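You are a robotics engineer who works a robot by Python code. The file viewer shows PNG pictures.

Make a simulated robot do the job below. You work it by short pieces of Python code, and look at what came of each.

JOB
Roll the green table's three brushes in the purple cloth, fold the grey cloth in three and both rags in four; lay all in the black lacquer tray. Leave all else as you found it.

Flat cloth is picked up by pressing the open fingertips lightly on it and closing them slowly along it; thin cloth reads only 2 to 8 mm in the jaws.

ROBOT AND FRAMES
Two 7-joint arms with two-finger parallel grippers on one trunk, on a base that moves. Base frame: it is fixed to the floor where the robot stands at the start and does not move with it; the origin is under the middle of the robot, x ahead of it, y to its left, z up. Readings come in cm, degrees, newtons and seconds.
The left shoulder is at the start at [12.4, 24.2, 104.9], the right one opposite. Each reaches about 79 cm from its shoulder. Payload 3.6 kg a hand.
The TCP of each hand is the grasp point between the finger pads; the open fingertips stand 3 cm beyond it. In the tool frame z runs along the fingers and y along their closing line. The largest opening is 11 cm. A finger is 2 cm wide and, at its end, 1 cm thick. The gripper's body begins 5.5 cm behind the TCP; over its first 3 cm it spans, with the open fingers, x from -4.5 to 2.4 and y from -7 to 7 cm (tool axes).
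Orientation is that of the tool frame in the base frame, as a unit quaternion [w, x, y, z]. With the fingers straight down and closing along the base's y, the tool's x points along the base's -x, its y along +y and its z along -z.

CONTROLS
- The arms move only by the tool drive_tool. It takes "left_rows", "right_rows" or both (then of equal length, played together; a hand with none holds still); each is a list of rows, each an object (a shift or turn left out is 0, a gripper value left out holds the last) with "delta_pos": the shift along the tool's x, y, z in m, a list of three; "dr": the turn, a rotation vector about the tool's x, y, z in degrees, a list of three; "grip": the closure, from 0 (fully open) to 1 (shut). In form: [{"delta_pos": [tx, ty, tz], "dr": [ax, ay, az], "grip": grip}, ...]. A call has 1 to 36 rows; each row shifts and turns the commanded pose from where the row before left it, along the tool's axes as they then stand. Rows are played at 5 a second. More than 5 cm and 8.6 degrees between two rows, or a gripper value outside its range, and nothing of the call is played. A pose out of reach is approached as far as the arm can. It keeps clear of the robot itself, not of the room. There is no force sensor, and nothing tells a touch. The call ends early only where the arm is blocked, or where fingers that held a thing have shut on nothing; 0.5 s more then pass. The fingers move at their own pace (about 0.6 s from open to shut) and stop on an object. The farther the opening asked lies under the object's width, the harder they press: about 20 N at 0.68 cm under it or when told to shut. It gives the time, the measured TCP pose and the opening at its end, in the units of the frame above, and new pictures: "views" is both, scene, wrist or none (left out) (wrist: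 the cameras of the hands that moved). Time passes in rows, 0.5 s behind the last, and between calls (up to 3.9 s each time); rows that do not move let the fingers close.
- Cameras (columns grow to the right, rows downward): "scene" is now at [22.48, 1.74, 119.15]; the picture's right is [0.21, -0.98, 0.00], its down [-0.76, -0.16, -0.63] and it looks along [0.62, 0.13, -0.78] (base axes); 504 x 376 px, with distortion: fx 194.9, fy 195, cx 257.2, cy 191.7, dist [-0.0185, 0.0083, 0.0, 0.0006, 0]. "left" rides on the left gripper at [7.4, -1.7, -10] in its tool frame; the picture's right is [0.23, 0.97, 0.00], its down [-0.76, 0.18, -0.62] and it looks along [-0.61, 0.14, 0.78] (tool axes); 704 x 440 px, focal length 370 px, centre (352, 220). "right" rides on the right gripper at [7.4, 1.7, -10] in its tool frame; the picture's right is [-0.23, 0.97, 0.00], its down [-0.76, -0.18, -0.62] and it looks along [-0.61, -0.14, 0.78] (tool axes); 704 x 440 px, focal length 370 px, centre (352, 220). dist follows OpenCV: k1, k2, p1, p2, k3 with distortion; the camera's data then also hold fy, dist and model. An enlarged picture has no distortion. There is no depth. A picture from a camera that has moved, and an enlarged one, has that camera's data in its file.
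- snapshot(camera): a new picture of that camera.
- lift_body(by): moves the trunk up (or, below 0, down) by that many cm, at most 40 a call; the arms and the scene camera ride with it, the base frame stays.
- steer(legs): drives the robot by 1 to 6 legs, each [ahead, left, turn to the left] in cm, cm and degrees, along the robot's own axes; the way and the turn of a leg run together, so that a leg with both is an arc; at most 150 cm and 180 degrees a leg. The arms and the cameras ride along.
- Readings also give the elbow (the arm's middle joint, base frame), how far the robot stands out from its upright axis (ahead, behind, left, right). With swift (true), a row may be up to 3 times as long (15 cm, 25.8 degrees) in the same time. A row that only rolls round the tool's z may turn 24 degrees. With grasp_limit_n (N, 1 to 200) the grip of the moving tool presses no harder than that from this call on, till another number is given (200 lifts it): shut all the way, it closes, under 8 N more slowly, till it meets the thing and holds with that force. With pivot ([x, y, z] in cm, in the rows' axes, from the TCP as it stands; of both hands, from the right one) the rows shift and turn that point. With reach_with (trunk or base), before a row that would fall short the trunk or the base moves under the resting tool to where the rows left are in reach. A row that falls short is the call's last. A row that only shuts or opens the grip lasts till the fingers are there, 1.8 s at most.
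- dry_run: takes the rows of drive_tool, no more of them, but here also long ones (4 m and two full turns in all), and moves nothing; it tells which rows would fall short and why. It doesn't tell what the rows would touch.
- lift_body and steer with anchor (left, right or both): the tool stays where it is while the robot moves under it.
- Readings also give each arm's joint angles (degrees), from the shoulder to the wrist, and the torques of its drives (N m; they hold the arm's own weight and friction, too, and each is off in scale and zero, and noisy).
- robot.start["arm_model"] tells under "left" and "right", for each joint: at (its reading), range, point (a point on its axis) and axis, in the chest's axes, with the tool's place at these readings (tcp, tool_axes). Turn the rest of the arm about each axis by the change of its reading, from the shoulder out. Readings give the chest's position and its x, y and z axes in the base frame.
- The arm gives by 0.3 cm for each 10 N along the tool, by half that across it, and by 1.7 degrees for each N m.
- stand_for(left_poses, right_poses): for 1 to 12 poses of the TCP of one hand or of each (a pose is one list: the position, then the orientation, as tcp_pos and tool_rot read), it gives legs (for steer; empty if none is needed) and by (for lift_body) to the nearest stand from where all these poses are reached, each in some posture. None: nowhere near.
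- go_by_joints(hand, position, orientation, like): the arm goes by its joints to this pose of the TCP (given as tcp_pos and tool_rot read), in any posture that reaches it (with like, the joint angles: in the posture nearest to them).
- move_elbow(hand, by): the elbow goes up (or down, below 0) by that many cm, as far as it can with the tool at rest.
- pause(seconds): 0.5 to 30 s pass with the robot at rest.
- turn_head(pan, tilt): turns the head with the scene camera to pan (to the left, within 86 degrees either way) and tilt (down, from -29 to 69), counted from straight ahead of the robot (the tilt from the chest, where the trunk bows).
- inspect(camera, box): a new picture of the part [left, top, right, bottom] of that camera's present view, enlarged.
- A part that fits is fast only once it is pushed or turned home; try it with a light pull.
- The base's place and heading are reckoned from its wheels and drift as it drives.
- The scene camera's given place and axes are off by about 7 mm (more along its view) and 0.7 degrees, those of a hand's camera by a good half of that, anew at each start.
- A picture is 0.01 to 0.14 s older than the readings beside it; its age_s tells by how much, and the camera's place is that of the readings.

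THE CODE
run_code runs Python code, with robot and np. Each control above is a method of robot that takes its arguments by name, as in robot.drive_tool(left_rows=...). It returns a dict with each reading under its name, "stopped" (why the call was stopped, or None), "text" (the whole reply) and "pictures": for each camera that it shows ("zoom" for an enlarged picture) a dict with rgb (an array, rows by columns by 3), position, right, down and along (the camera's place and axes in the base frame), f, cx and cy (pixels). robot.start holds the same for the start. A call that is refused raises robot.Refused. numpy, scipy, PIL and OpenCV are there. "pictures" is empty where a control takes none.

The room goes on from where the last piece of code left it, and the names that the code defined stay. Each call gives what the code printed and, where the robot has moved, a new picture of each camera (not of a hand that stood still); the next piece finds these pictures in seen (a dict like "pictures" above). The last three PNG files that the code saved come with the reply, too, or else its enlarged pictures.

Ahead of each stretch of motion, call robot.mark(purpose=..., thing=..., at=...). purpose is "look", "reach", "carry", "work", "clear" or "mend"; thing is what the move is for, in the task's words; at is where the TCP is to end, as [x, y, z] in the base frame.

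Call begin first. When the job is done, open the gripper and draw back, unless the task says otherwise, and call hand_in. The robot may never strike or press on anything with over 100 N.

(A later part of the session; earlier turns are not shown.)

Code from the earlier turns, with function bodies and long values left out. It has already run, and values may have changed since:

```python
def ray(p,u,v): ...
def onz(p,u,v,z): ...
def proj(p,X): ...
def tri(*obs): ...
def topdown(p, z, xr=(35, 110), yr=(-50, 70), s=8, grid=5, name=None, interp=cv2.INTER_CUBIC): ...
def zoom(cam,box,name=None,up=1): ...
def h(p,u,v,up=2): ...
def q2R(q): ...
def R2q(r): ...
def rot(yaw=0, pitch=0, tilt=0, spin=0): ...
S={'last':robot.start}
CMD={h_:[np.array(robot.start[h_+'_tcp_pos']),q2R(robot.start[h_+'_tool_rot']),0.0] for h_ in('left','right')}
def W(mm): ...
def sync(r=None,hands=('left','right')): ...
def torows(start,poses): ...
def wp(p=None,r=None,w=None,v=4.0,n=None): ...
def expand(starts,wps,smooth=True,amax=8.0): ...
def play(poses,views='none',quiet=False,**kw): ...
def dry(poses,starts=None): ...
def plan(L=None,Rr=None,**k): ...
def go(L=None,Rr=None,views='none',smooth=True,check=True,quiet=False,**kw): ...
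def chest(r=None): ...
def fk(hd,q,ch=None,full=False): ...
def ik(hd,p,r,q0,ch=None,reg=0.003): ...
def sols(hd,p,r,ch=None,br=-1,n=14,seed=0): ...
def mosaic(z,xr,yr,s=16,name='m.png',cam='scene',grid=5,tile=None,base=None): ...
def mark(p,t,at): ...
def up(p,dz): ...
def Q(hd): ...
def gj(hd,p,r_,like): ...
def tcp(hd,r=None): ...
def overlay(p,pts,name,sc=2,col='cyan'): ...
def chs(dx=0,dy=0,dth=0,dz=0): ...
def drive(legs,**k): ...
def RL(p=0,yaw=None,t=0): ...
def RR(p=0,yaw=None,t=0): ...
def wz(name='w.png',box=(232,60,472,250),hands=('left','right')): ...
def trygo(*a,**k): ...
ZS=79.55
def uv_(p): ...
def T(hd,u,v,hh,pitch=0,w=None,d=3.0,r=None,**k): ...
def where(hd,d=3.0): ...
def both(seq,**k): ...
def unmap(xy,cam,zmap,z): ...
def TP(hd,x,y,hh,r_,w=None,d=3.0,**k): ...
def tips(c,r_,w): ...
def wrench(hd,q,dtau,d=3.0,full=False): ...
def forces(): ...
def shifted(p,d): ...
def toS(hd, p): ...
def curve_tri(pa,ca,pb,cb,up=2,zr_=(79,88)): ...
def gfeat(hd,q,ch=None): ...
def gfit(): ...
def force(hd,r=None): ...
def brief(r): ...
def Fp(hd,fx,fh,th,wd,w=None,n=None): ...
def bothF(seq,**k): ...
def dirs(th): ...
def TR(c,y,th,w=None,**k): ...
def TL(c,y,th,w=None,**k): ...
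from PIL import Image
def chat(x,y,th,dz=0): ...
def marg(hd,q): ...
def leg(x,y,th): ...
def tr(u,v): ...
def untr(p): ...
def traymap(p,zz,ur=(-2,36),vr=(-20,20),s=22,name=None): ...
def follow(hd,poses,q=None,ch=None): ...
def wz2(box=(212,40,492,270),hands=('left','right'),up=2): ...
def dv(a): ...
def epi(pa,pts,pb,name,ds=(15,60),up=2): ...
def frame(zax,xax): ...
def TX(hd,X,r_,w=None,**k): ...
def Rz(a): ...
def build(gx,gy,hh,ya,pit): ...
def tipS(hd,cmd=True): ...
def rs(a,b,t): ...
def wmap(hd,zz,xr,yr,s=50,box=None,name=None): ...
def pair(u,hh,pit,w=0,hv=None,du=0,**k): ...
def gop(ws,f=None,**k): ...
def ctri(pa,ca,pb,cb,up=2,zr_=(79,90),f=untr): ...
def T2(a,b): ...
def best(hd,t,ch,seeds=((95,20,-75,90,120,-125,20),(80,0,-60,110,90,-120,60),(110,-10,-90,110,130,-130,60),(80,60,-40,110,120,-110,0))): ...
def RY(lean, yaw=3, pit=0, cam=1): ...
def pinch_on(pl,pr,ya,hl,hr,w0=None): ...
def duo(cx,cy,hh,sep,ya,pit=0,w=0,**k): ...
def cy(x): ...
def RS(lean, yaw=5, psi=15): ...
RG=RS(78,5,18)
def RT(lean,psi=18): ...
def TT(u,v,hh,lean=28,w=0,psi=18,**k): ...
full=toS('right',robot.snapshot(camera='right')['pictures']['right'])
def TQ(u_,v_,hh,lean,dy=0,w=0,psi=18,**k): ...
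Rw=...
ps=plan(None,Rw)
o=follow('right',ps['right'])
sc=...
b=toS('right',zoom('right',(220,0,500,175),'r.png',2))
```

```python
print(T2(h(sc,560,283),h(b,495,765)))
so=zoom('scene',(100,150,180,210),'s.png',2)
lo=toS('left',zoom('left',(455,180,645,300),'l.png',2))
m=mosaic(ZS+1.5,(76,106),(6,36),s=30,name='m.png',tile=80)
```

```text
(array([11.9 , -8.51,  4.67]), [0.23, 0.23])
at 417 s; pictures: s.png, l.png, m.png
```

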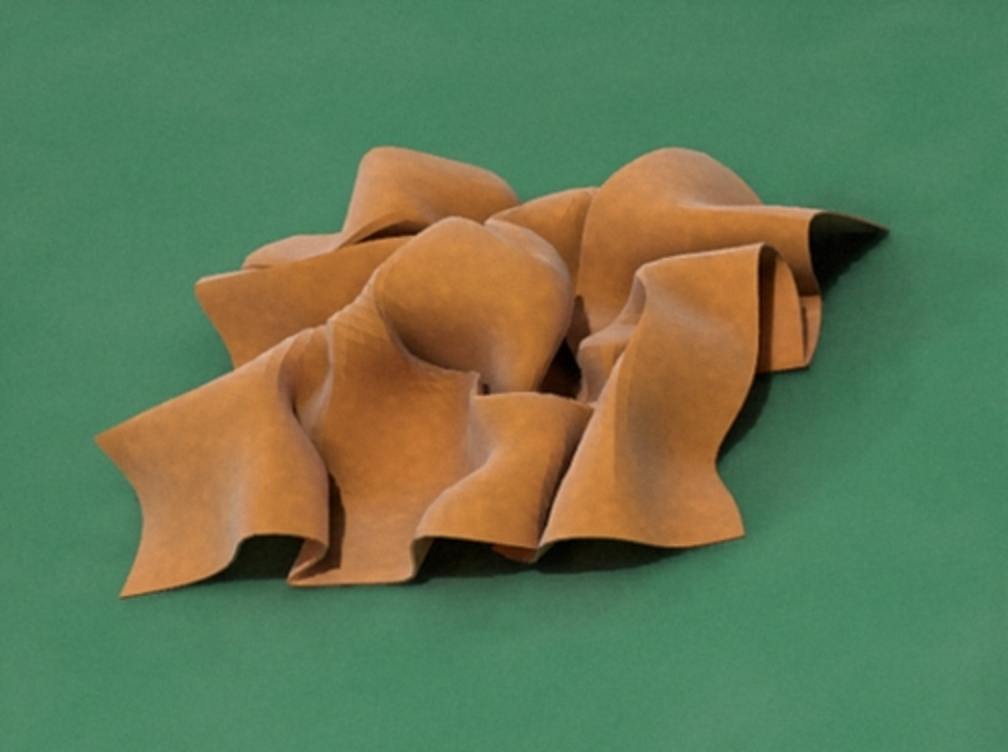

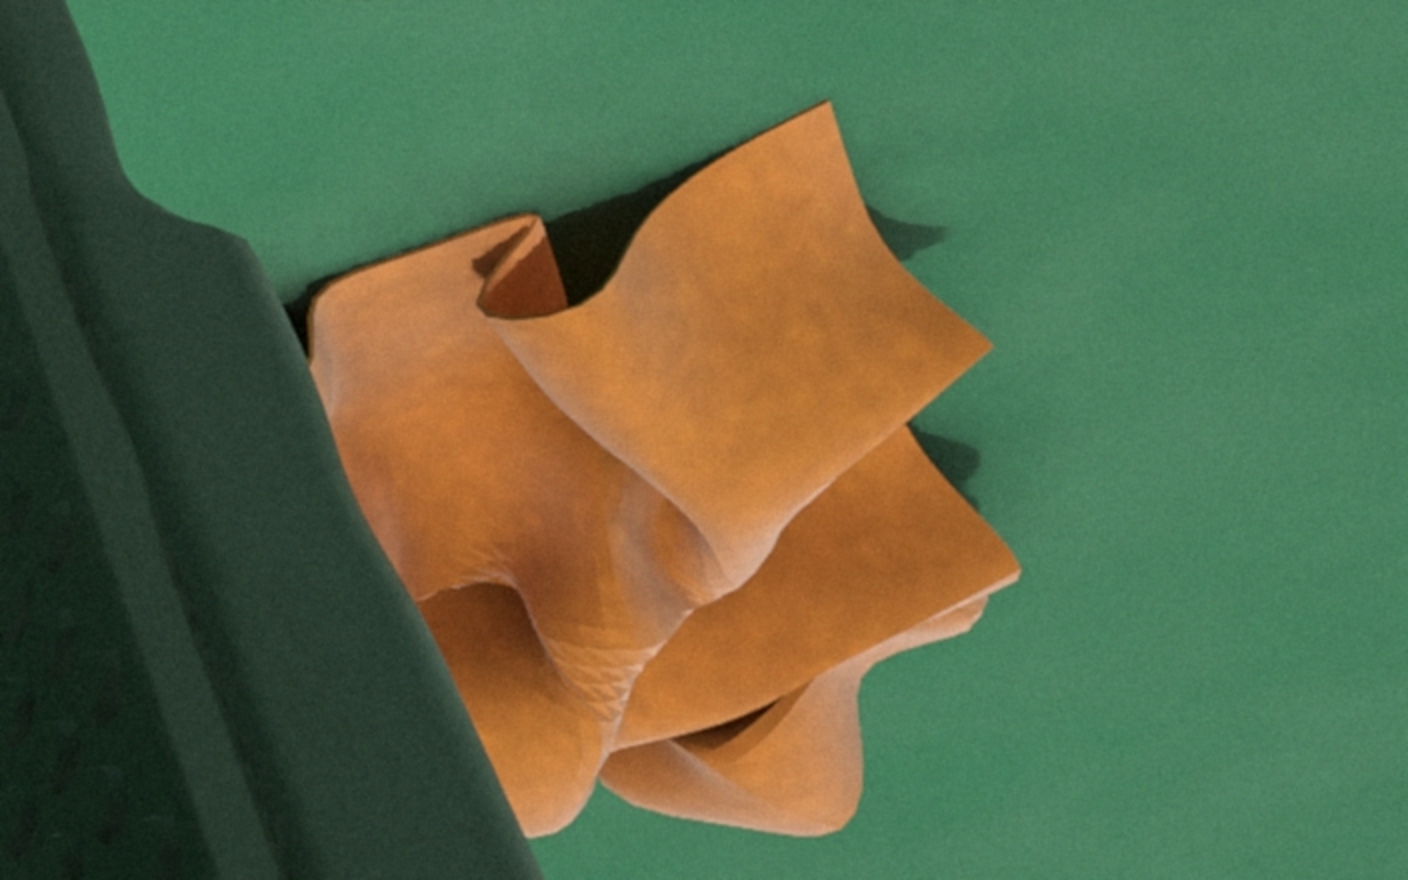

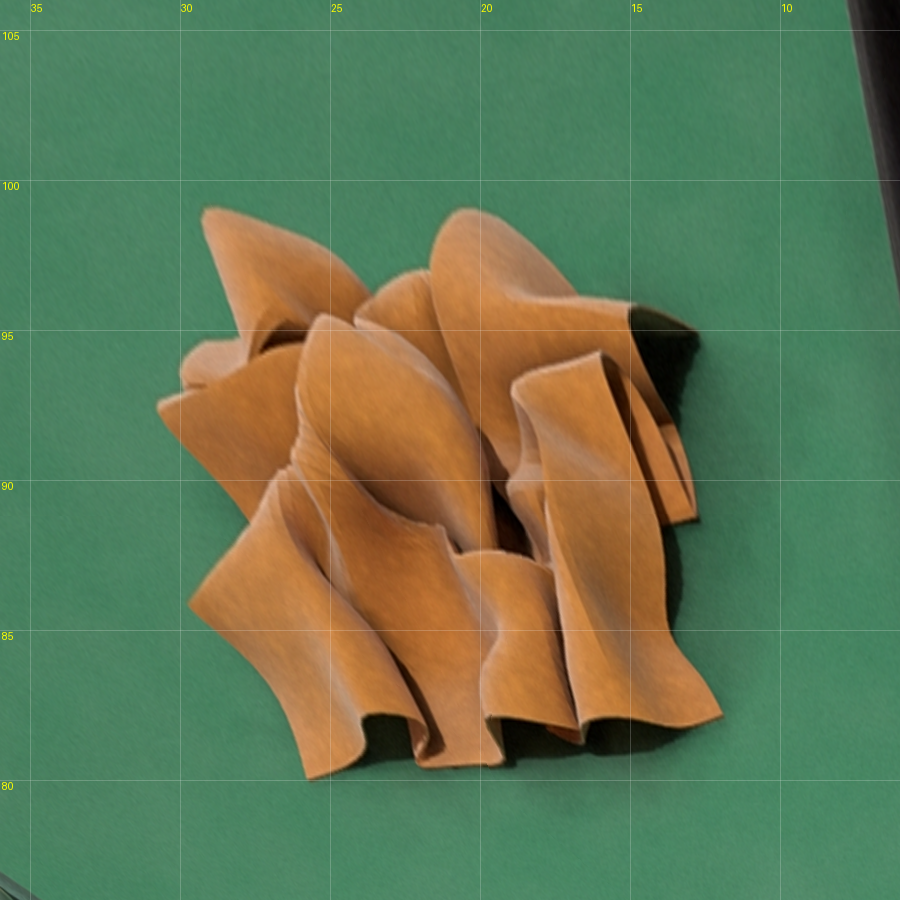

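```python
print(S['last']['robot x, y, heading'],S['last']['chest position'])
keys=[('right','grip',TP('right',59.9,-38.3,0,RG,8)),('right','pre',TP('right',58.6,-43.8,0,RG,8)),('right','hang',TQ(7,16,26,26,-8)),('right','lay',TQ(7,-2,9,28)),('right','mid',TQ(7,4,10,-4)),('right','fin',TQ(7,12.3,2.4,-28)),('right','strk',TQ(7,14,4,-18)),
('left','or',TP('left',88,22,2,rot(10,20,0,-45),0)),('left','strip',TP('left',56,-19,1.5,RL(0,5),0)),('right','strip',TP('right',57.5,-40,1.5,RR(0,5),0))]
seeds=((95,20,-75,90,120,-125,20),(80,0,-60,110,90,-120,60),(110,-10,-90,110,130,-130,60),(80,60,-40,110,120,-110,0),(3,54,0,114,146,-68,23),(99,-8,-81,54,91,-124,87))
for by,th in ((-17.7,0.2),(-8,0),(-4,0),(0,0),(-10,10)):
    ch=chat(15.75,by,th);print(by,th,[(n,round(e,1),int(m_)) for hd,n,t in keys for q,e,m_ in [best(hd,t,ch,seeds)]])
```

```text
[15.75, -17.7, 0.2] [26.22, -17.91, 105.34]
-17.7 0.2 [('grip', 0.0, 26), ('pre', 0.0, 17), ('hang', 0.0, 5), ('lay', 0.0, 42), ('mid', 0.0, 16), ('fin', 5.2, 1), ('strk', 4.2, 1), ('or', 0.0, 59), ('strip', 0.0, 30), ('strip', 0.0, 10)]
-8 0 [('grip', 0.0, 11), ('pre', 0.0, 2), ('hang', 0.0, 27), ('lay', 0.0, 50), ('mid', 0.0, 34), ('fin', 0.0, 4), ('strk', 0.0, 8), ('or', 0.0, 60), ('strip', 0.0, 17), ('strip', 0.0, 12)]
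-4 0 [('grip', 0.0, 5), ('pre', 1.1, 1), ('hang', 0.0, 33), ('lay', 0.0, 52), ('mid', 0.0, 40), ('fin', 0.0, 14), ('strk', 0.0, 17), ('or', 0.0, 57), ('strip', 0.0, 9), ('strip', 0.0, 15)]
0 0 [('grip', 0.4, 1), ('pre', 2.5, 1), ('hang', 0.0, 39), ('lay', 0.0, 49), ('mid', 0.0, 47), ('fin', 0.0, 22), ('strk', 0.0, 25), ('or', 0.0, 52), ('strip', 0.0, 1), ('strip', 0.0, 18)]
-10 10 [('grip', 0.0, 7), ('pre', 0.5, 1), ('hang', 0.0, 40), ('lay', 0.0, 52), ('mid', 0.0, 49), ('fin', 0.0, 20), ('strk', 0.0, 24), ('or', 0.0, 41), ('strip', 0.0, 7), ('strip', 0.0, 4)]
at 417 s; pictures: none, as the robot has not moved
```

```python
for nm,a_,b_ in (('NL',(120,597),(830,102)),('rid',(95,438),(993,345)),('vL',(290,583),(535,215)),('vR',(410,580),(315,295)),('pl',(322,540),(482,305)),('cusp',(478,375),(420,600))):
    X,e=tri(h(so,*a_),h(lo,*b_));print(nm,X.round(2),round(X[2]-ZS,2),e)
print([onz(*h(so,*uv),ZS+0.2).round(1) for uv in ((290,583),(410,580),(370,550),(745,535),(888,232))])
Image.fromarray(full['rgb'][0:200,440:704]).resize((1056,800),Image.BICUBIC).save('r.png')
```

```text
NL [81.73 27.6  79.37] -0.18 [0.02, 0.02]
rid [84.84 28.74 81.86] 2.31 [0.03, 0.03]
vL [82.14 23.6  79.44] -0.11 [0.01, 0.01]
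vR [81.92 20.39 79.79] 0.24 [0.01, 0.01]
pl [82.47 22.47 80.5 ] 0.95 [0.07, 0.07]
cusp [87.97 20.87 81.4 ] 1.85 [0.04, 0.04]
[array([81.8, 23.3, 79.8]), array([81.9, 20.4, 79.8]), array([83. , 21.9, 79.8]), array([83.6, 12.8, 79.8]), array([96.6, 13.6, 79.8])]
at 417 s; pictures: r.png
```

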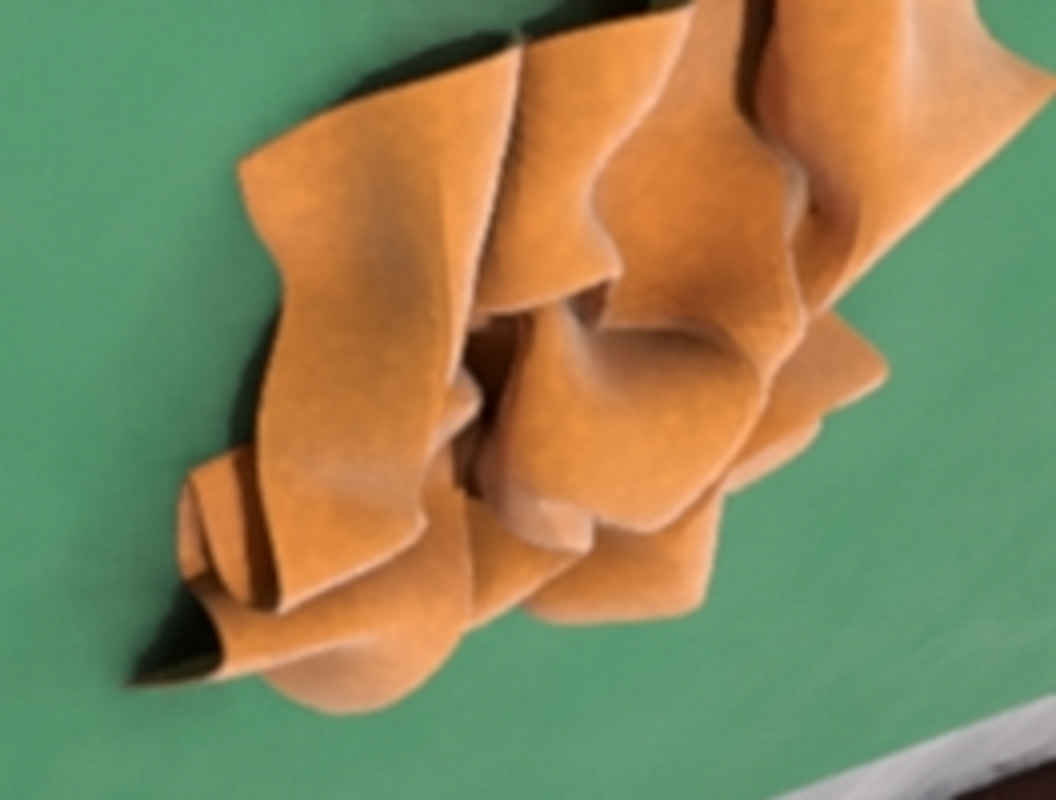

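```python
Rw=[TQ(9.5,-7.6,8,0,0,psi=14,v=2.5),TQ(10.3,-7.7,4.5,0,0,psi=12,v=2),TQ(10.3,-7.7,1.8,0,0,psi=12,v=0.9)]
Lw=[TP('left',78,20.3,8,RL(8,10),0,v=3.5),TP('left',83.6,21.5,2.5,RL(6,10),0,v=2.5),TP('left',83.8,21.5,0.0,RL(6,10),0,v=0.9)]
ps=plan(Lw,Rw);print(len(ps['left']),dry(ps))
mark('work','cream rag',Rw[-1]['p'])
r=go(Lw,Rw,views='both')
sc=zoom('scene',(215,140,325,222),'s.png',2)
```

```text
14 every row is in reach
t=420.0 stopped=None
 left: [83.64, 21.5, 83.44] err=[0.15 0.05 0.18] tip_h=0.18 w=0.0 F=[-0.4  0.1  7.3] q=[  93   40  -66   56  106 -111  -32]
 right: [86.65, -23.08, 84.54] err=[ 0.1  -0.03 -0.06] tip_h=1.74 w=0.0 F=[-0.9  0.1  0.8] q=[  95    1  -63   46   91 -108   63]
at 420 s; pictures: scene, right, left, s.png
```

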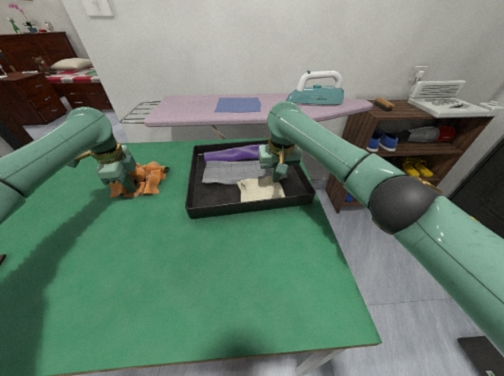

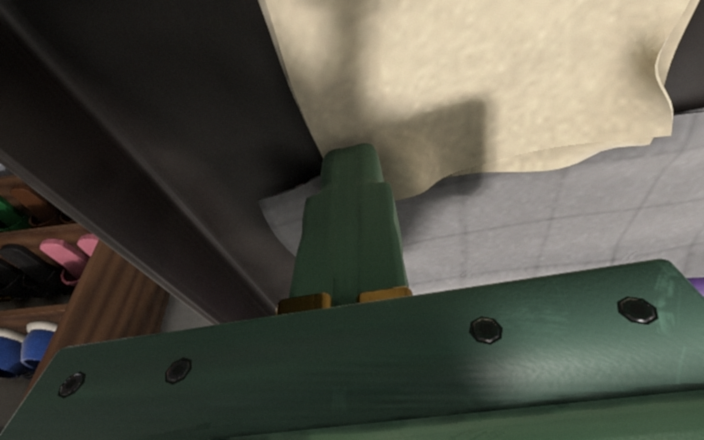

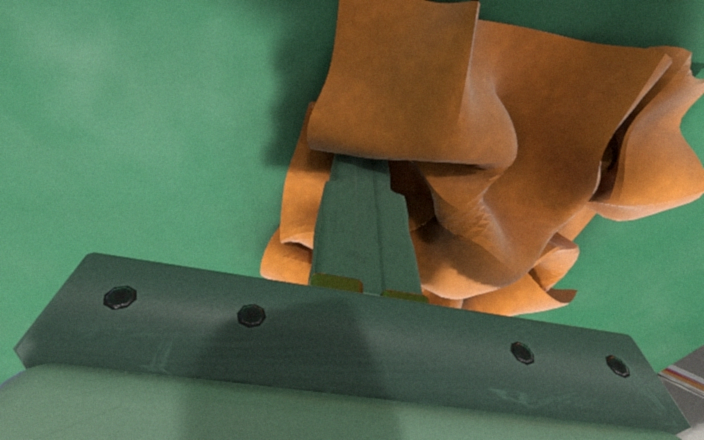

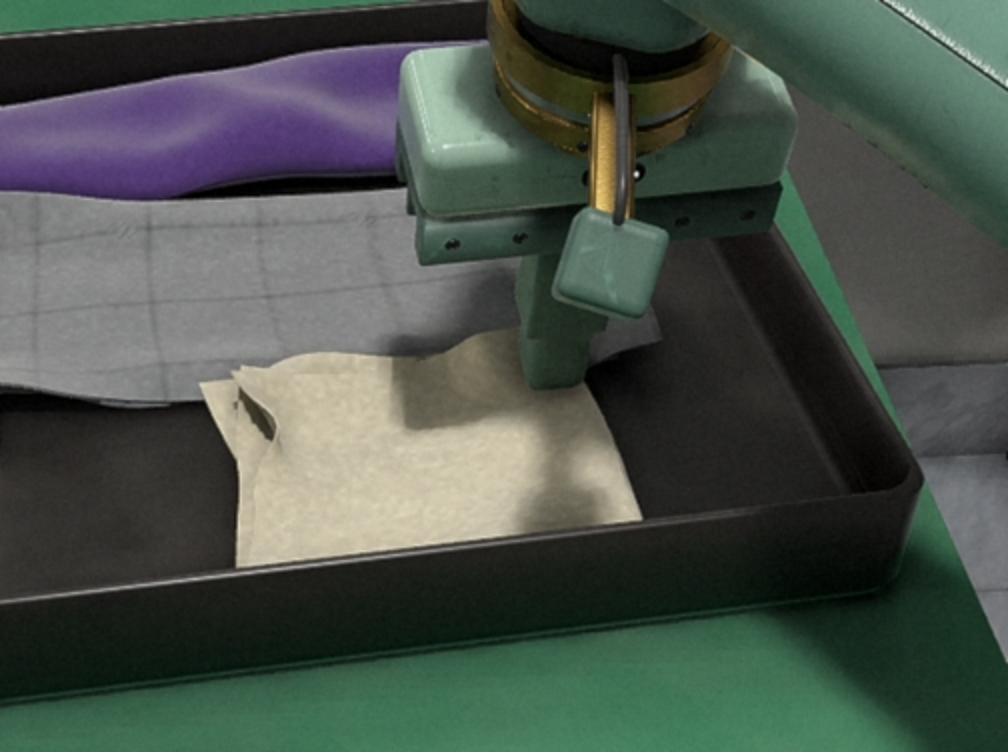

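```python
Rw=[TQ(10.3,-7.7,1.3,0,0,psi=12,n=2),TQ(9.8,-7.7,6,0,0,psi=12,v=2.5),TP('right',74,-22,12,rot(8,8,0,40),0),TP('right',62,-17,11,RR(0,8,8),0)]
Lw=[TP('left',82.8,21.3,0.05,RL(6,10),0,n=2),TP('left',78,20.2,0.02,RL(4,10),0,v=2.4),TP('left',66,16,-0.1,RL(-1,10),0,v=2.6),TP('left',52.5,11,-0.05,RL(-9,10),0,v=2.4)]
ps=plan(Lw,Rw);print(len(ps['left']),dry(ps))
mark('carry','orange rag',Lw[-1]['p'])
r=go(Lw,Rw,views='both')
m=mosaic(ZS+1,(44,80),(-8,32),s=24,name='m.png',tile=90)
sc=zoom('scene',(215,140,325,222),'s.png',2)
```

```text
17 every row is in reach
t=424.2 stopped=None
 left: [53.34, 11.27, 83.39] err=[0.38 0.19 0.2 ] tip_h=0.14 w=0.0 F=[5.5 1.5 6. ] q=[  88   73  -75  135  130 -115   19]
 right: [61.76, -17.49, 93.79] err=[ 0.15 -0.05 -0.05] tip_h=10.95 w=0.0 F=[-0.4 -0.7 -0.7] q=[  96   12  -64  105  139 -137   44]
at 424 s; pictures: scene, right, left, m.png, s.png
```

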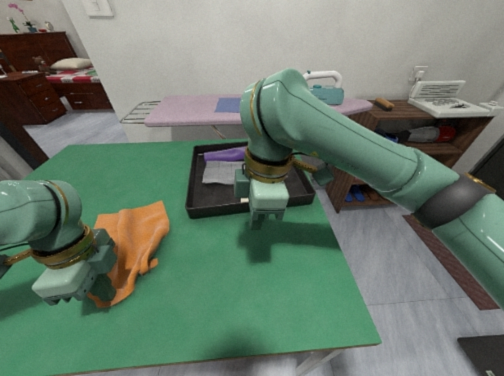

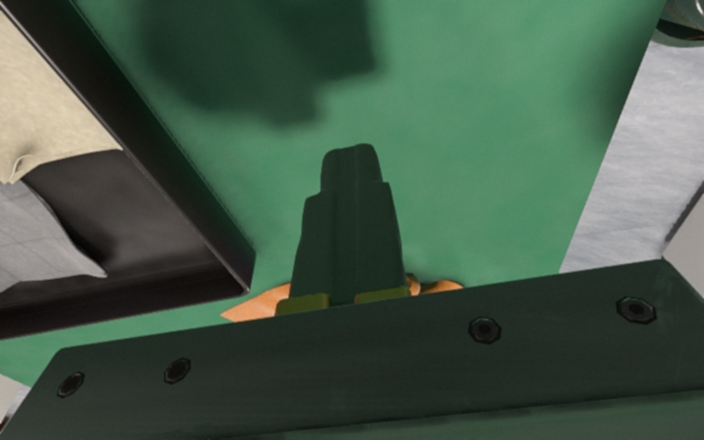

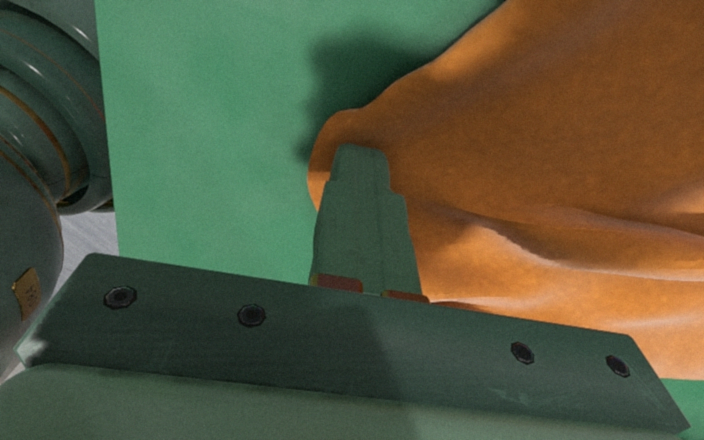

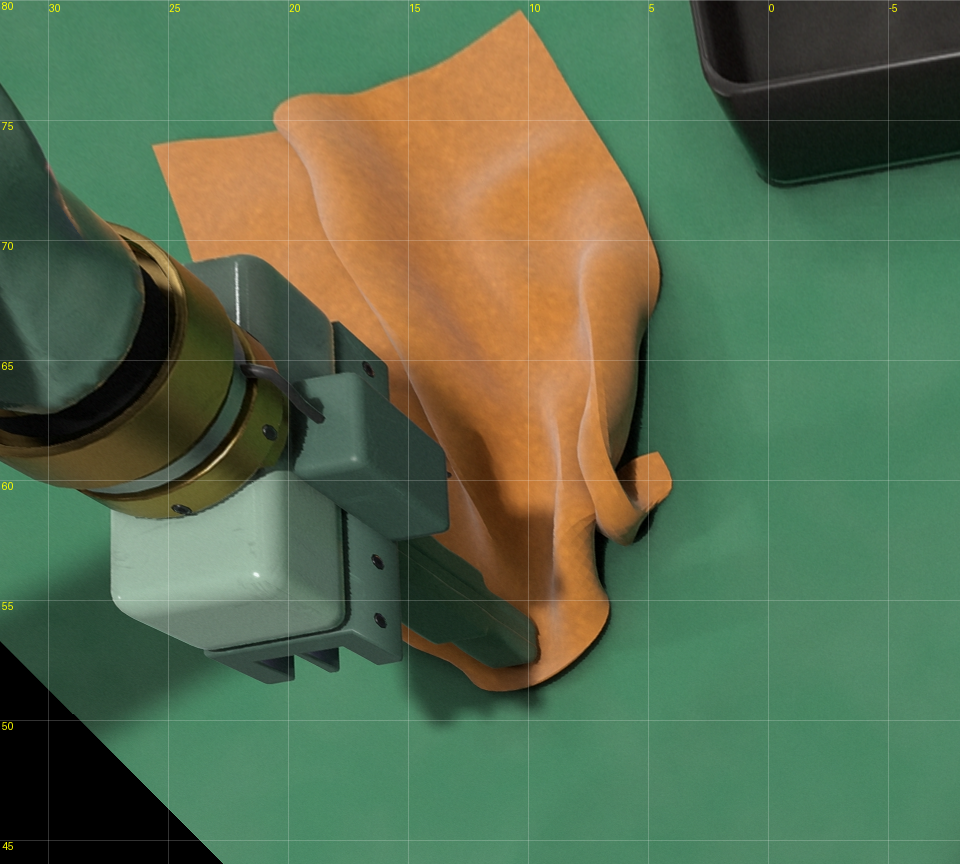

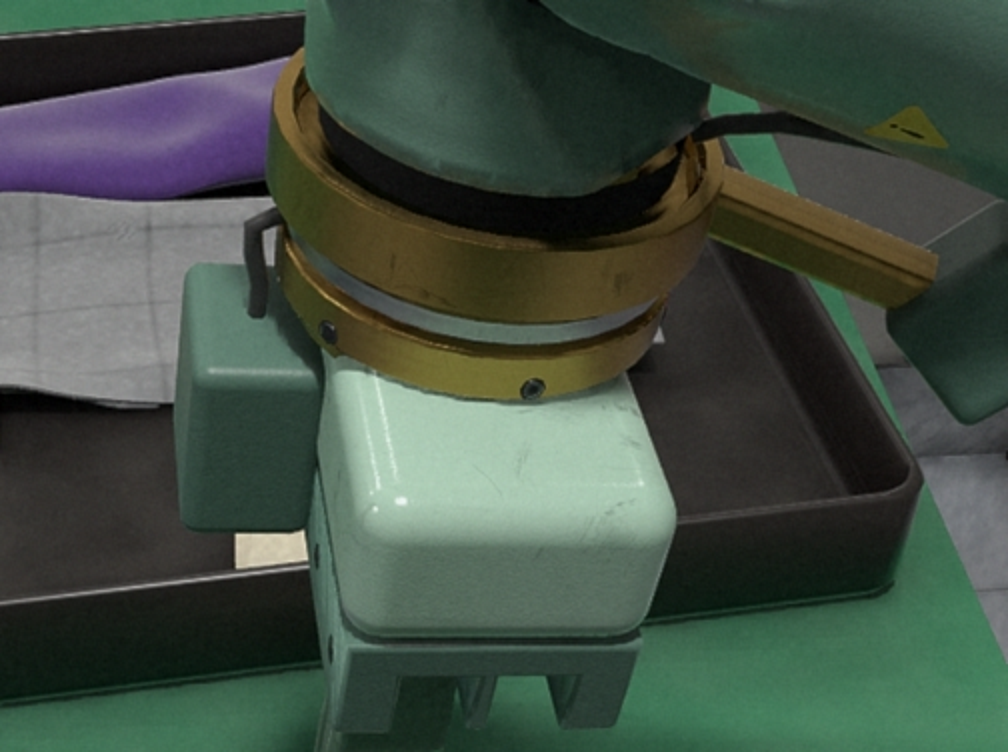

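```python
Lw=[TP('left',52.8,11.2,3.5,RL(-8,10),0,v=2),TP('left',62,19,8,RL(-2,15),0),TP('left',70.5,24,5,RL(0,20),0,v=3)]
mark('reach','orange rag',Lw[-1]['p'])
r=go(Lw,None,views='both')
m=mosaic(ZS+0.7,(46,82),(-4,32),s=26,name='m.png',tile=90)
so=zoom('scene',(105,225,215,307),'s.png',2)
```

```text
t=426.8 stopped=None
 left: [70.65, 24.06, 88.25] err=[ 0.15  0.06 -0.03] tip_h=4.97 w=0.0 F=[ 0.3 -0.3  0.3] q=[  93   64  -67   91  128 -125   -1]
 right: [61.76, -17.48, 93.82] err=[ 0.15 -0.04 -0.02] tip_h=10.98 w=0.0 F=[-0.6 -0.5  0.8] q=[  96   12  -64  105  139 -137   44]
at 427 s; pictures: scene, left, m.png, s.png
```

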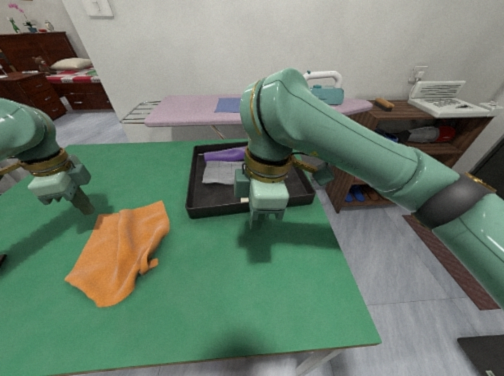

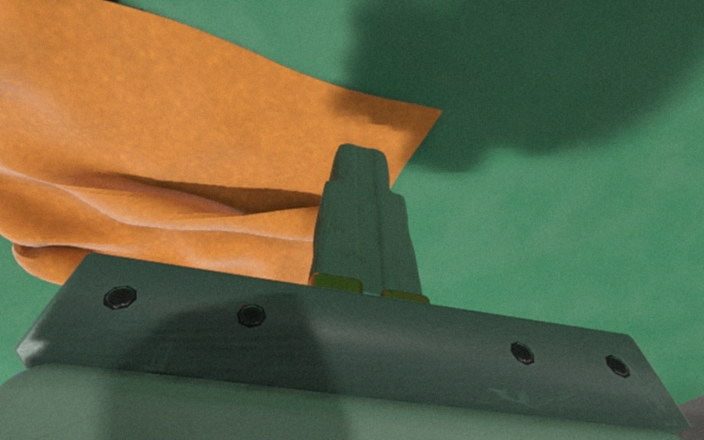

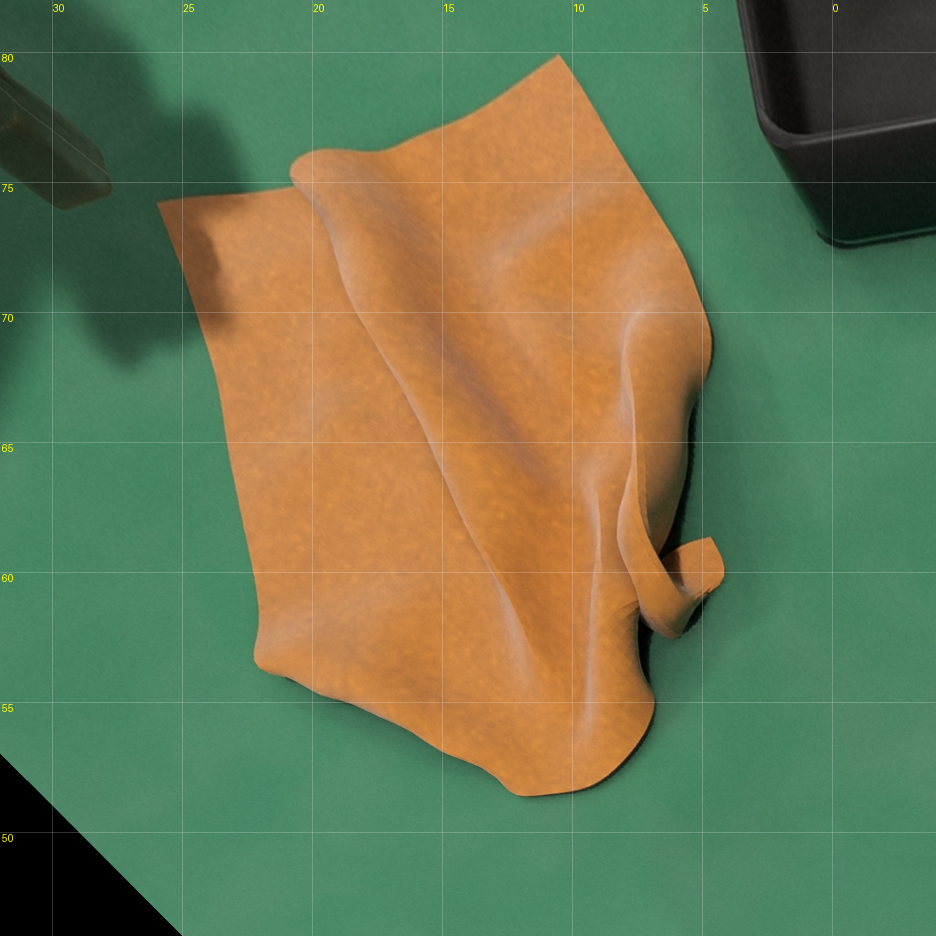

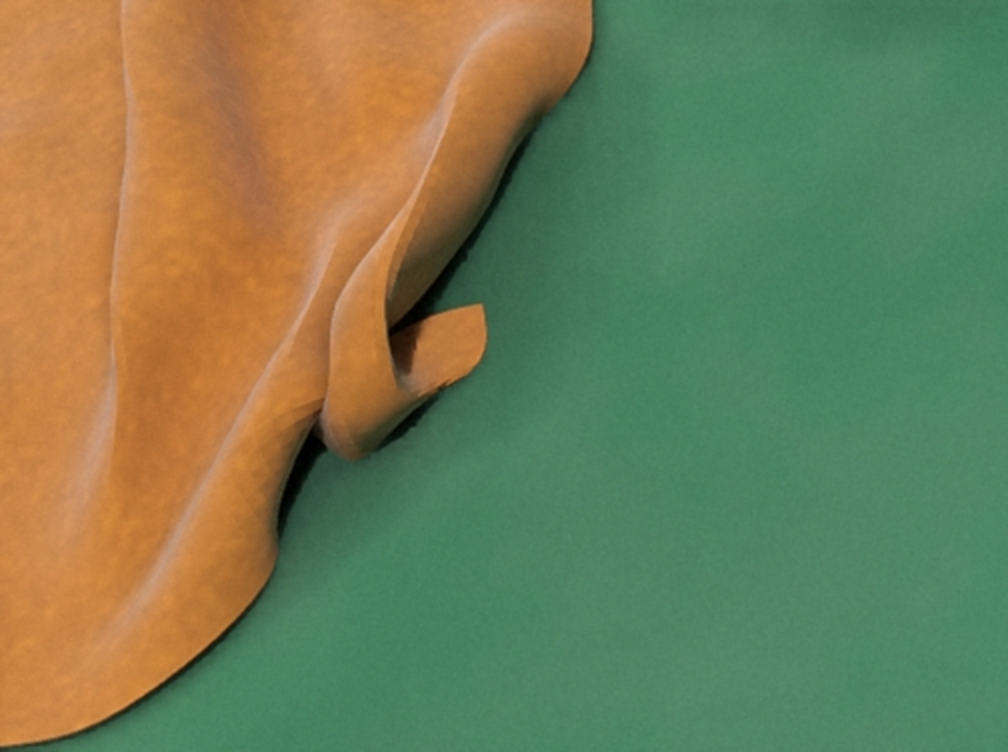

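```python
ch=chat(18.5,11,6)
for hd,t in (('left',TP('left',72.9,24,0,RL(0,10),0)),('right',TP('right',77.4,10.9,0,RR(5,10),0)),('left',TP('left',87.5,31.3,0,RL(12,10),0)),('right',TP('right',91.2,10,0,RR(15,10),0)),('left',TP('left',78,29.5,0,RL(0,10),0)),('right',TP('right',81.5,8.5,0,RR(0,10),0)),('right',dict(p=CMD['right'][0],r=CMD['right'][1])),('left',dict(p=CMD['left'][0],r=CMD['left'][1]))):
    q,e,m_=best(hd,t,ch);print(hd,q.round(),round(e,2),m_.round())
print(leg(18.5,11,6))
print({k:v for k,v in S['last'].items() if 'stand' in k or 'out' in k})
```

```text
left [  95.   21.  -79.   91.  120. -120.   22.] 0.0 44.0
right [  96.   18.  -80.   87.  112. -115.   10.] 0.0 41.0
left [  98.   16.  -79.   59.  102. -102.  -12.] 0.0 39.0
right [ 99.  10. -81.  54.  99. -95. -21.] 0.0 33.0
left [  94.   23.  -75.   78.  118. -121.    8.] 0.0 43.0
right [  94.   16.  -74.   72.  115. -121.    0.] 0.0 39.0
right [  99.   81.  -65.  130.  148. -122.    1.] 0.0 14.0
left [ 102.   24.  -80.   97.  129. -123.   39.] 0.0 35.0
[4.299873466840239, 28.521462010922832, 5.8]
{"left joints allow a turn about the tool's z of": [190.0, -180.0], 'stands out': [61.0, 32.0, 58.0, 35.0]}
at 427 s; pictures: none, as the robot has not moved
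```

```python
mark('reach','orange rag',[77.4,10.9,83])
r=drive([leg(18.5,11,6)],anchor='both')
m=mosaic(ZS+0.4,(46,86),(-4,36),s=24,name='m.png',tile=90)
```

```text
None [18.52, 9.99, 5.8] [28.87, 11.1, 105.31]
t=433.1 stopped=None
 left: [70.56, 23.4, 88.17] err=[0. 0. 0.] tip_h=4.89 w=0.0 F=[-0.1 -0.  -0.6] q=[ 104   24  -82   97  129 -120   38]
 right: [61.73, -18.17, 93.74] err=[0. 0. 0.] tip_h=10.90 w=0.0 F=[ 1.2  1.4 -0.7] q=[  74   77  -37  130  152 -131    8]
at 433 s; pictures: scene, right, left, m.png
```

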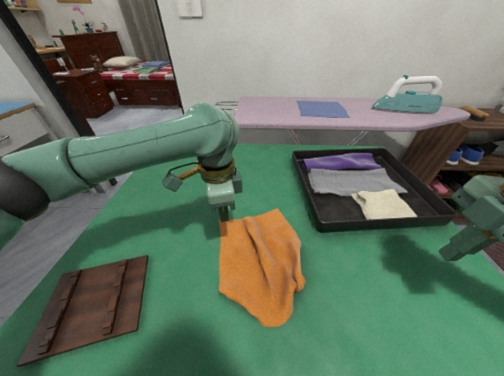

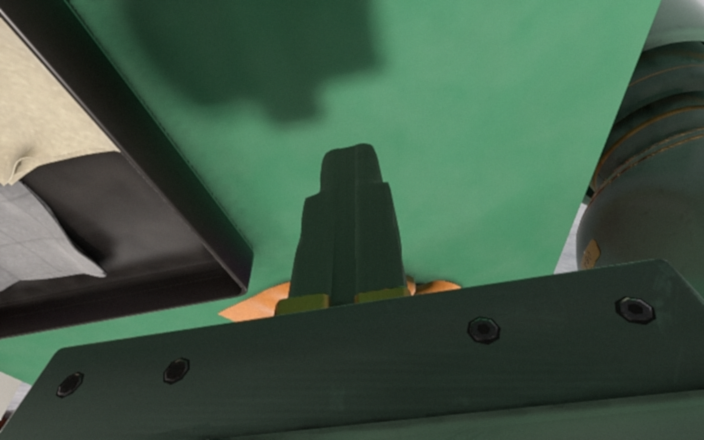

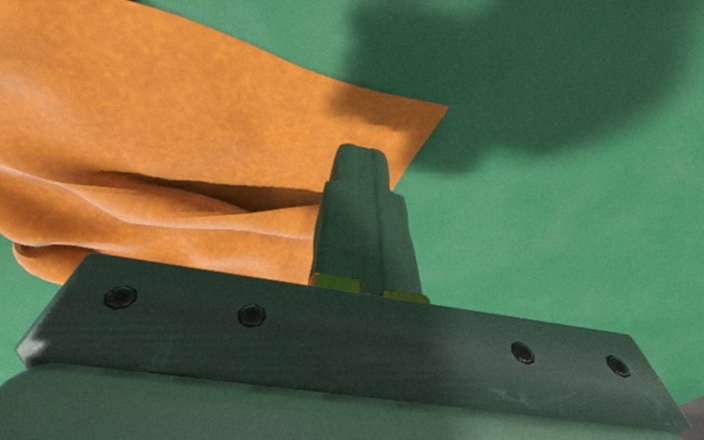

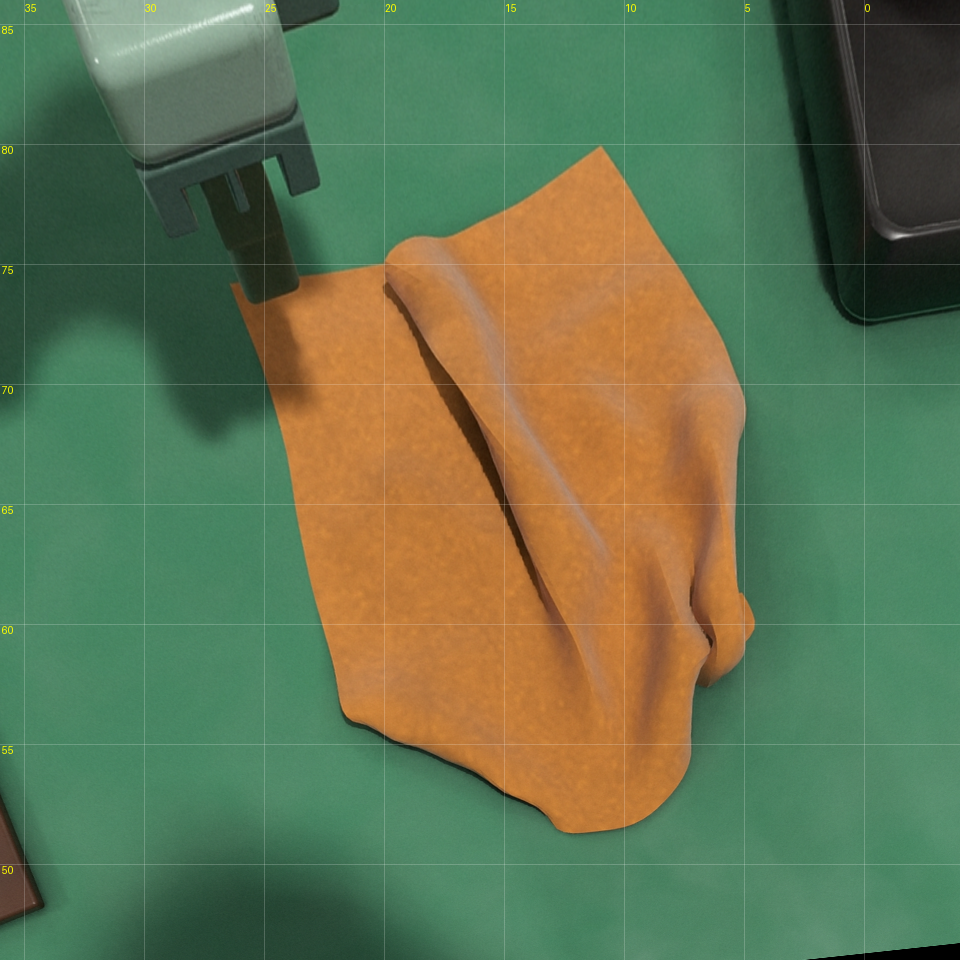

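```python
lf=toS('left',robot.snapshot(camera='left')['pictures']['left']);rt=toS('right',robot.snapshot(camera='right')['pictures']['right'])
FL=onz(lf,447,106,ZS+0.3);print(FL,onz(rt,218,314,ZS+0.3))
dy=FL[1]-26.4;dx=FL[0]-74.2;print(dx,dy)
pl=np.array([72.7+dx,24.0+dy]);pr=np.array([77.3+dx,11.2+dy])
Lw=[TP('left',71.3,24+dy,4.8,RL(0,18),0),TP('left',*pl,2.2,RL(0,15),0),TP('left',*pl,0.0,RL(0,15),0,v=0.8)]
Rw=[TP('right',70,-2,9.5,RR(0,12,3),0),TP('right',*pr,2.4,RR(0,15),0,v=3),TP('right',*pr,0.1,RR(0,15),0,v=0.8)]
ps=plan(Lw,Rw);print(len(ps['left']),dry(ps))
mark('reach','orange rag',Rw[-1]['p'])
r=go(Lw,Rw,views='both')
```

```text
[74.31 26.33 79.85] [80.39 11.41 79.85]
0.10877063473758142 -0.06795297745375706
14 every row is in reach
t=436.4 stopped=None
 left: [72.77, 23.99, 83.38] err=[-0.04  0.06  0.1 ] tip_h=0.10 w=0.0 F=[-1.1  0.1  1.6] q=[  97   22  -80   91  121 -118   27]
 right: [77.0, 11.16, 83.0] err=[0.04 0.05 0.03] tip_h=0.13 w=0.0 F=[1.4 1.1 0.8] q=[  88   12  -66   80  116 -133   11]
at 436 s; pictures: scene, right, left
```

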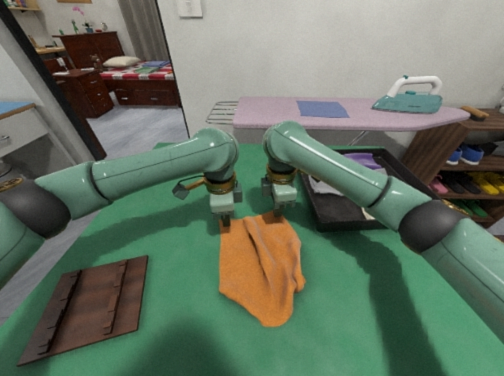

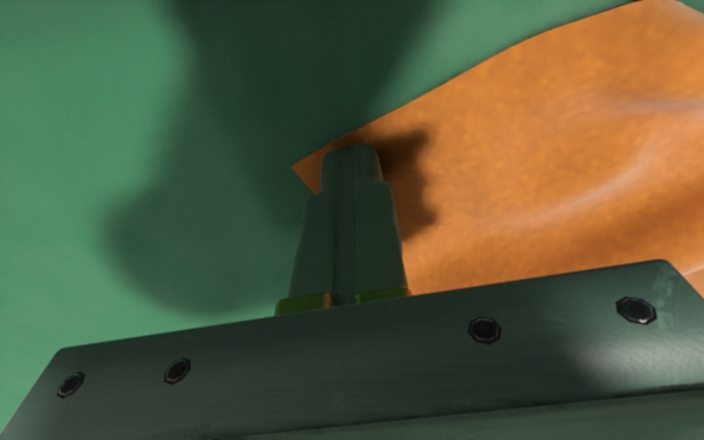

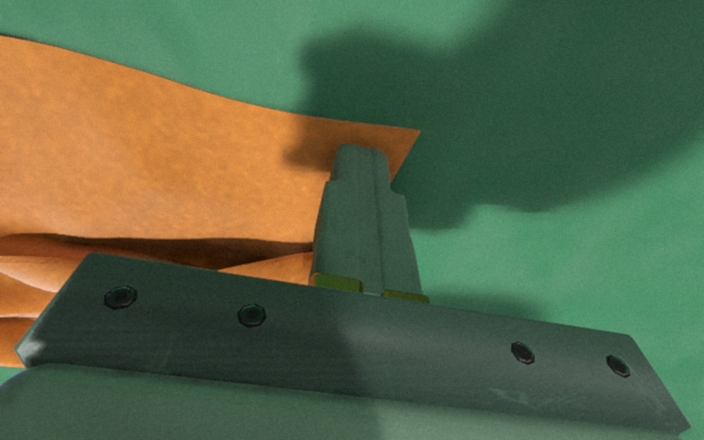

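```python
Lw=[TP('left',pl[0],pl[1]+0.1,-0.15,RL(0,15),0,n=1),TP('left',75.0,29.8,-0.15,RL(0,11),0,v=1.3),TP('left',81,31.0,0.0,RL(7,10),0,v=1.6),TP('left',88.5,31.8,0.15,RL(15,10),0,v=1.6)]
Rw=[TP('right',pr[0],pr[1]-0.05,-0.1,RR(0,15),0,n=1),TP('right',78.7,9.9,-0.1,RR(2,11),0,v=1.3),TP('right',84.6,10.55,0.05,RR(10,10),0,v=1.6),TP('right',92.1,11.3,0.2,RR(19,10),0,v=1.6)]
ps=plan(Lw,Rw);print(len(ps['left']),dry(ps))
mark('work','orange rag',Lw[-1]['p'])
r=go(Lw,Rw,views='both')
m=mosaic(ZS+0.4,(58,98),(0,40),s=24,name='m.png',tile=90)
```

```text
15 every row is in reach
t=440.1 stopped=None
 left: [87.64, 31.68, 83.48] err=[-0.1   0.01  0.15] tip_h=0.30 w=0.0 F=[-2.3 -0.7  3.4] q=[  94   16  -70   60   94 -105  -13]
 right: [90.64, 11.11, 83.0] err=[-0.05  0.    0.09] tip_h=0.29 w=0.0 F=[-1.1 -0.3  1.4] q=[  89    4  -57   53   78 -105  -21]
at 440 s; pictures: scene, right, left, m.png
```

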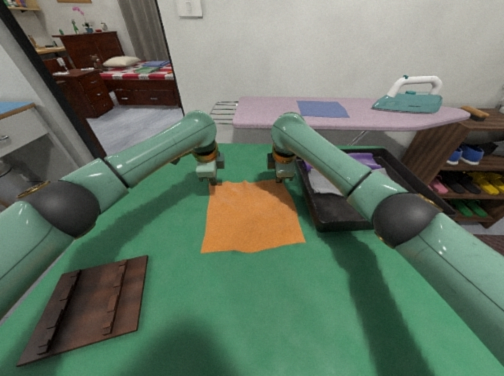

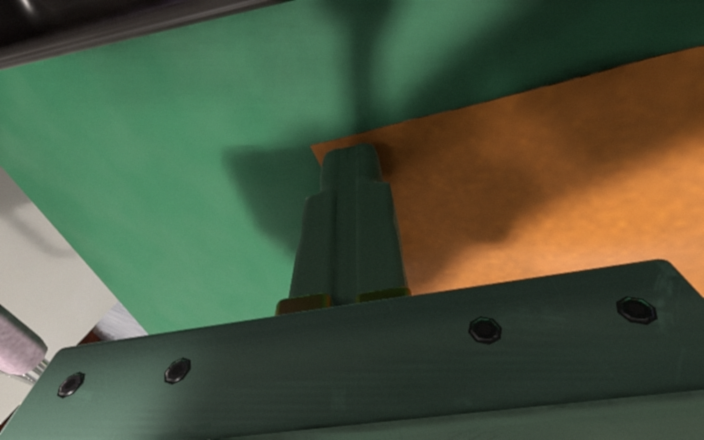

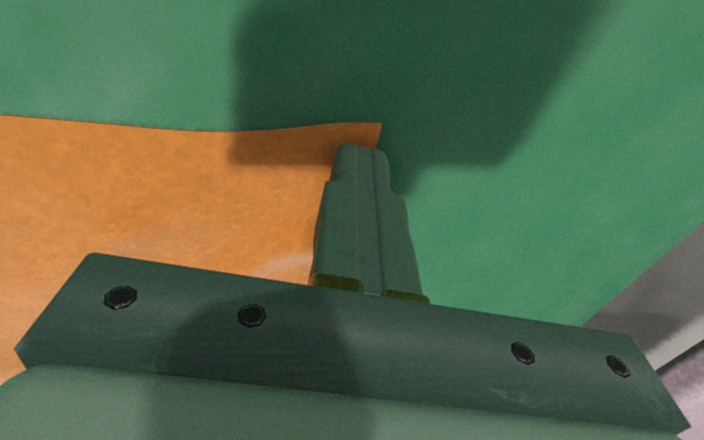

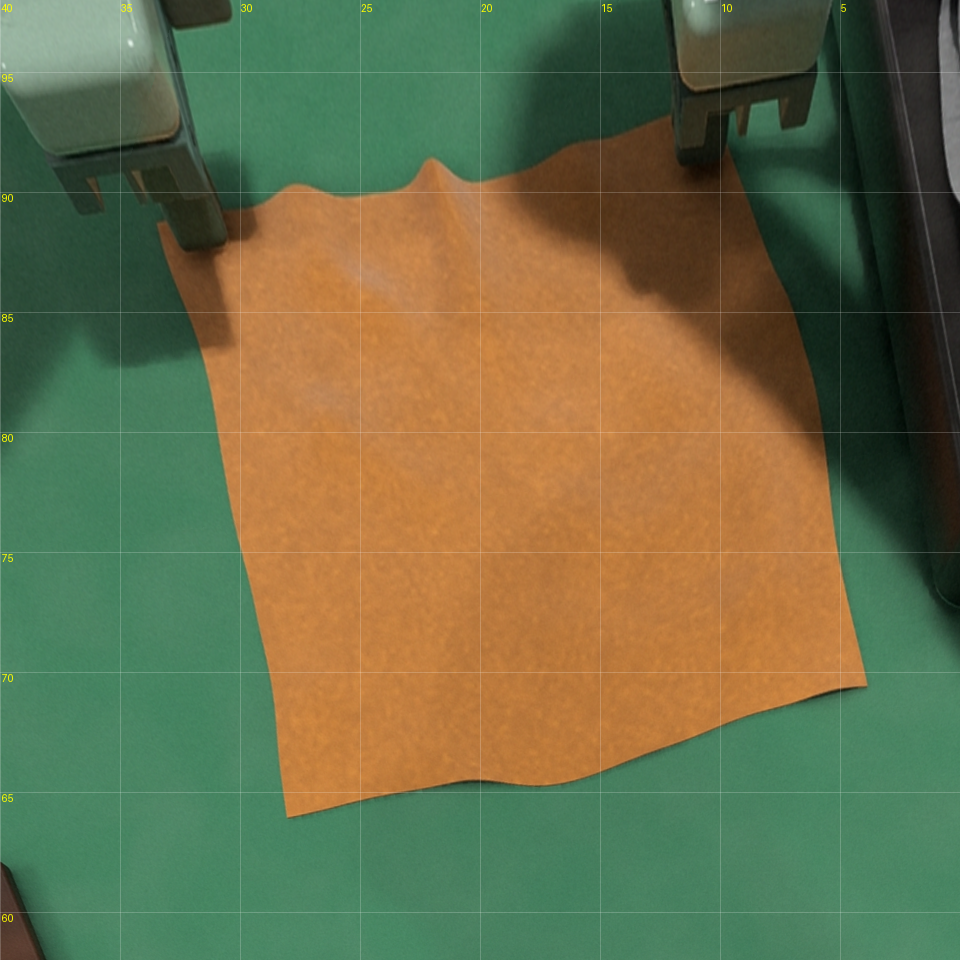

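```python
YA=12.5
pl=np.array([76.7,28.35]);pr=np.array([81.15,8.0])
Lw=[TP('left',88.3,31.7,2.5,RL(14,10),0,v=2),TP('left',82,30,4.5,RL(6,YA),3.5,v=3),TP('left',*pl,3.0,RL(0,YA),5.5,v=3)]
Rw=[TP('right',91.9,11.3,2.5,RR(18,10),0,v=2),TP('right',86.3,9.4,4.5,RR(8,YA),3.5,v=3),TP('right',*pr,3.0,RR(0,YA),5.5,v=3)]
mark('reach','orange rag',Lw[-1]['p'])
r=go(Lw,Rw,views='both')
m=mosaic(ZS+0.3,(58,98),(0,40),s=24,name='m.png',tile=90)
```

```text
t=442.0 stopped=None
 left: [76.64, 28.39, 86.33] err=[-0.06  0.04  0.05] tip_h=3.05 w=5.5 F=[-0.4  0.3  0.3] q=[  98   24  -76   83  124 -124   16]
 right: [80.76, 7.98, 85.9] err=[0.06 0.   0.03] tip_h=3.03 w=5.49 F=[-0.2 -0.1 -0.2] q=[  90   13  -60   73  118 -139    8]
at 442 s; pictures: scene, right, left, m.png
```

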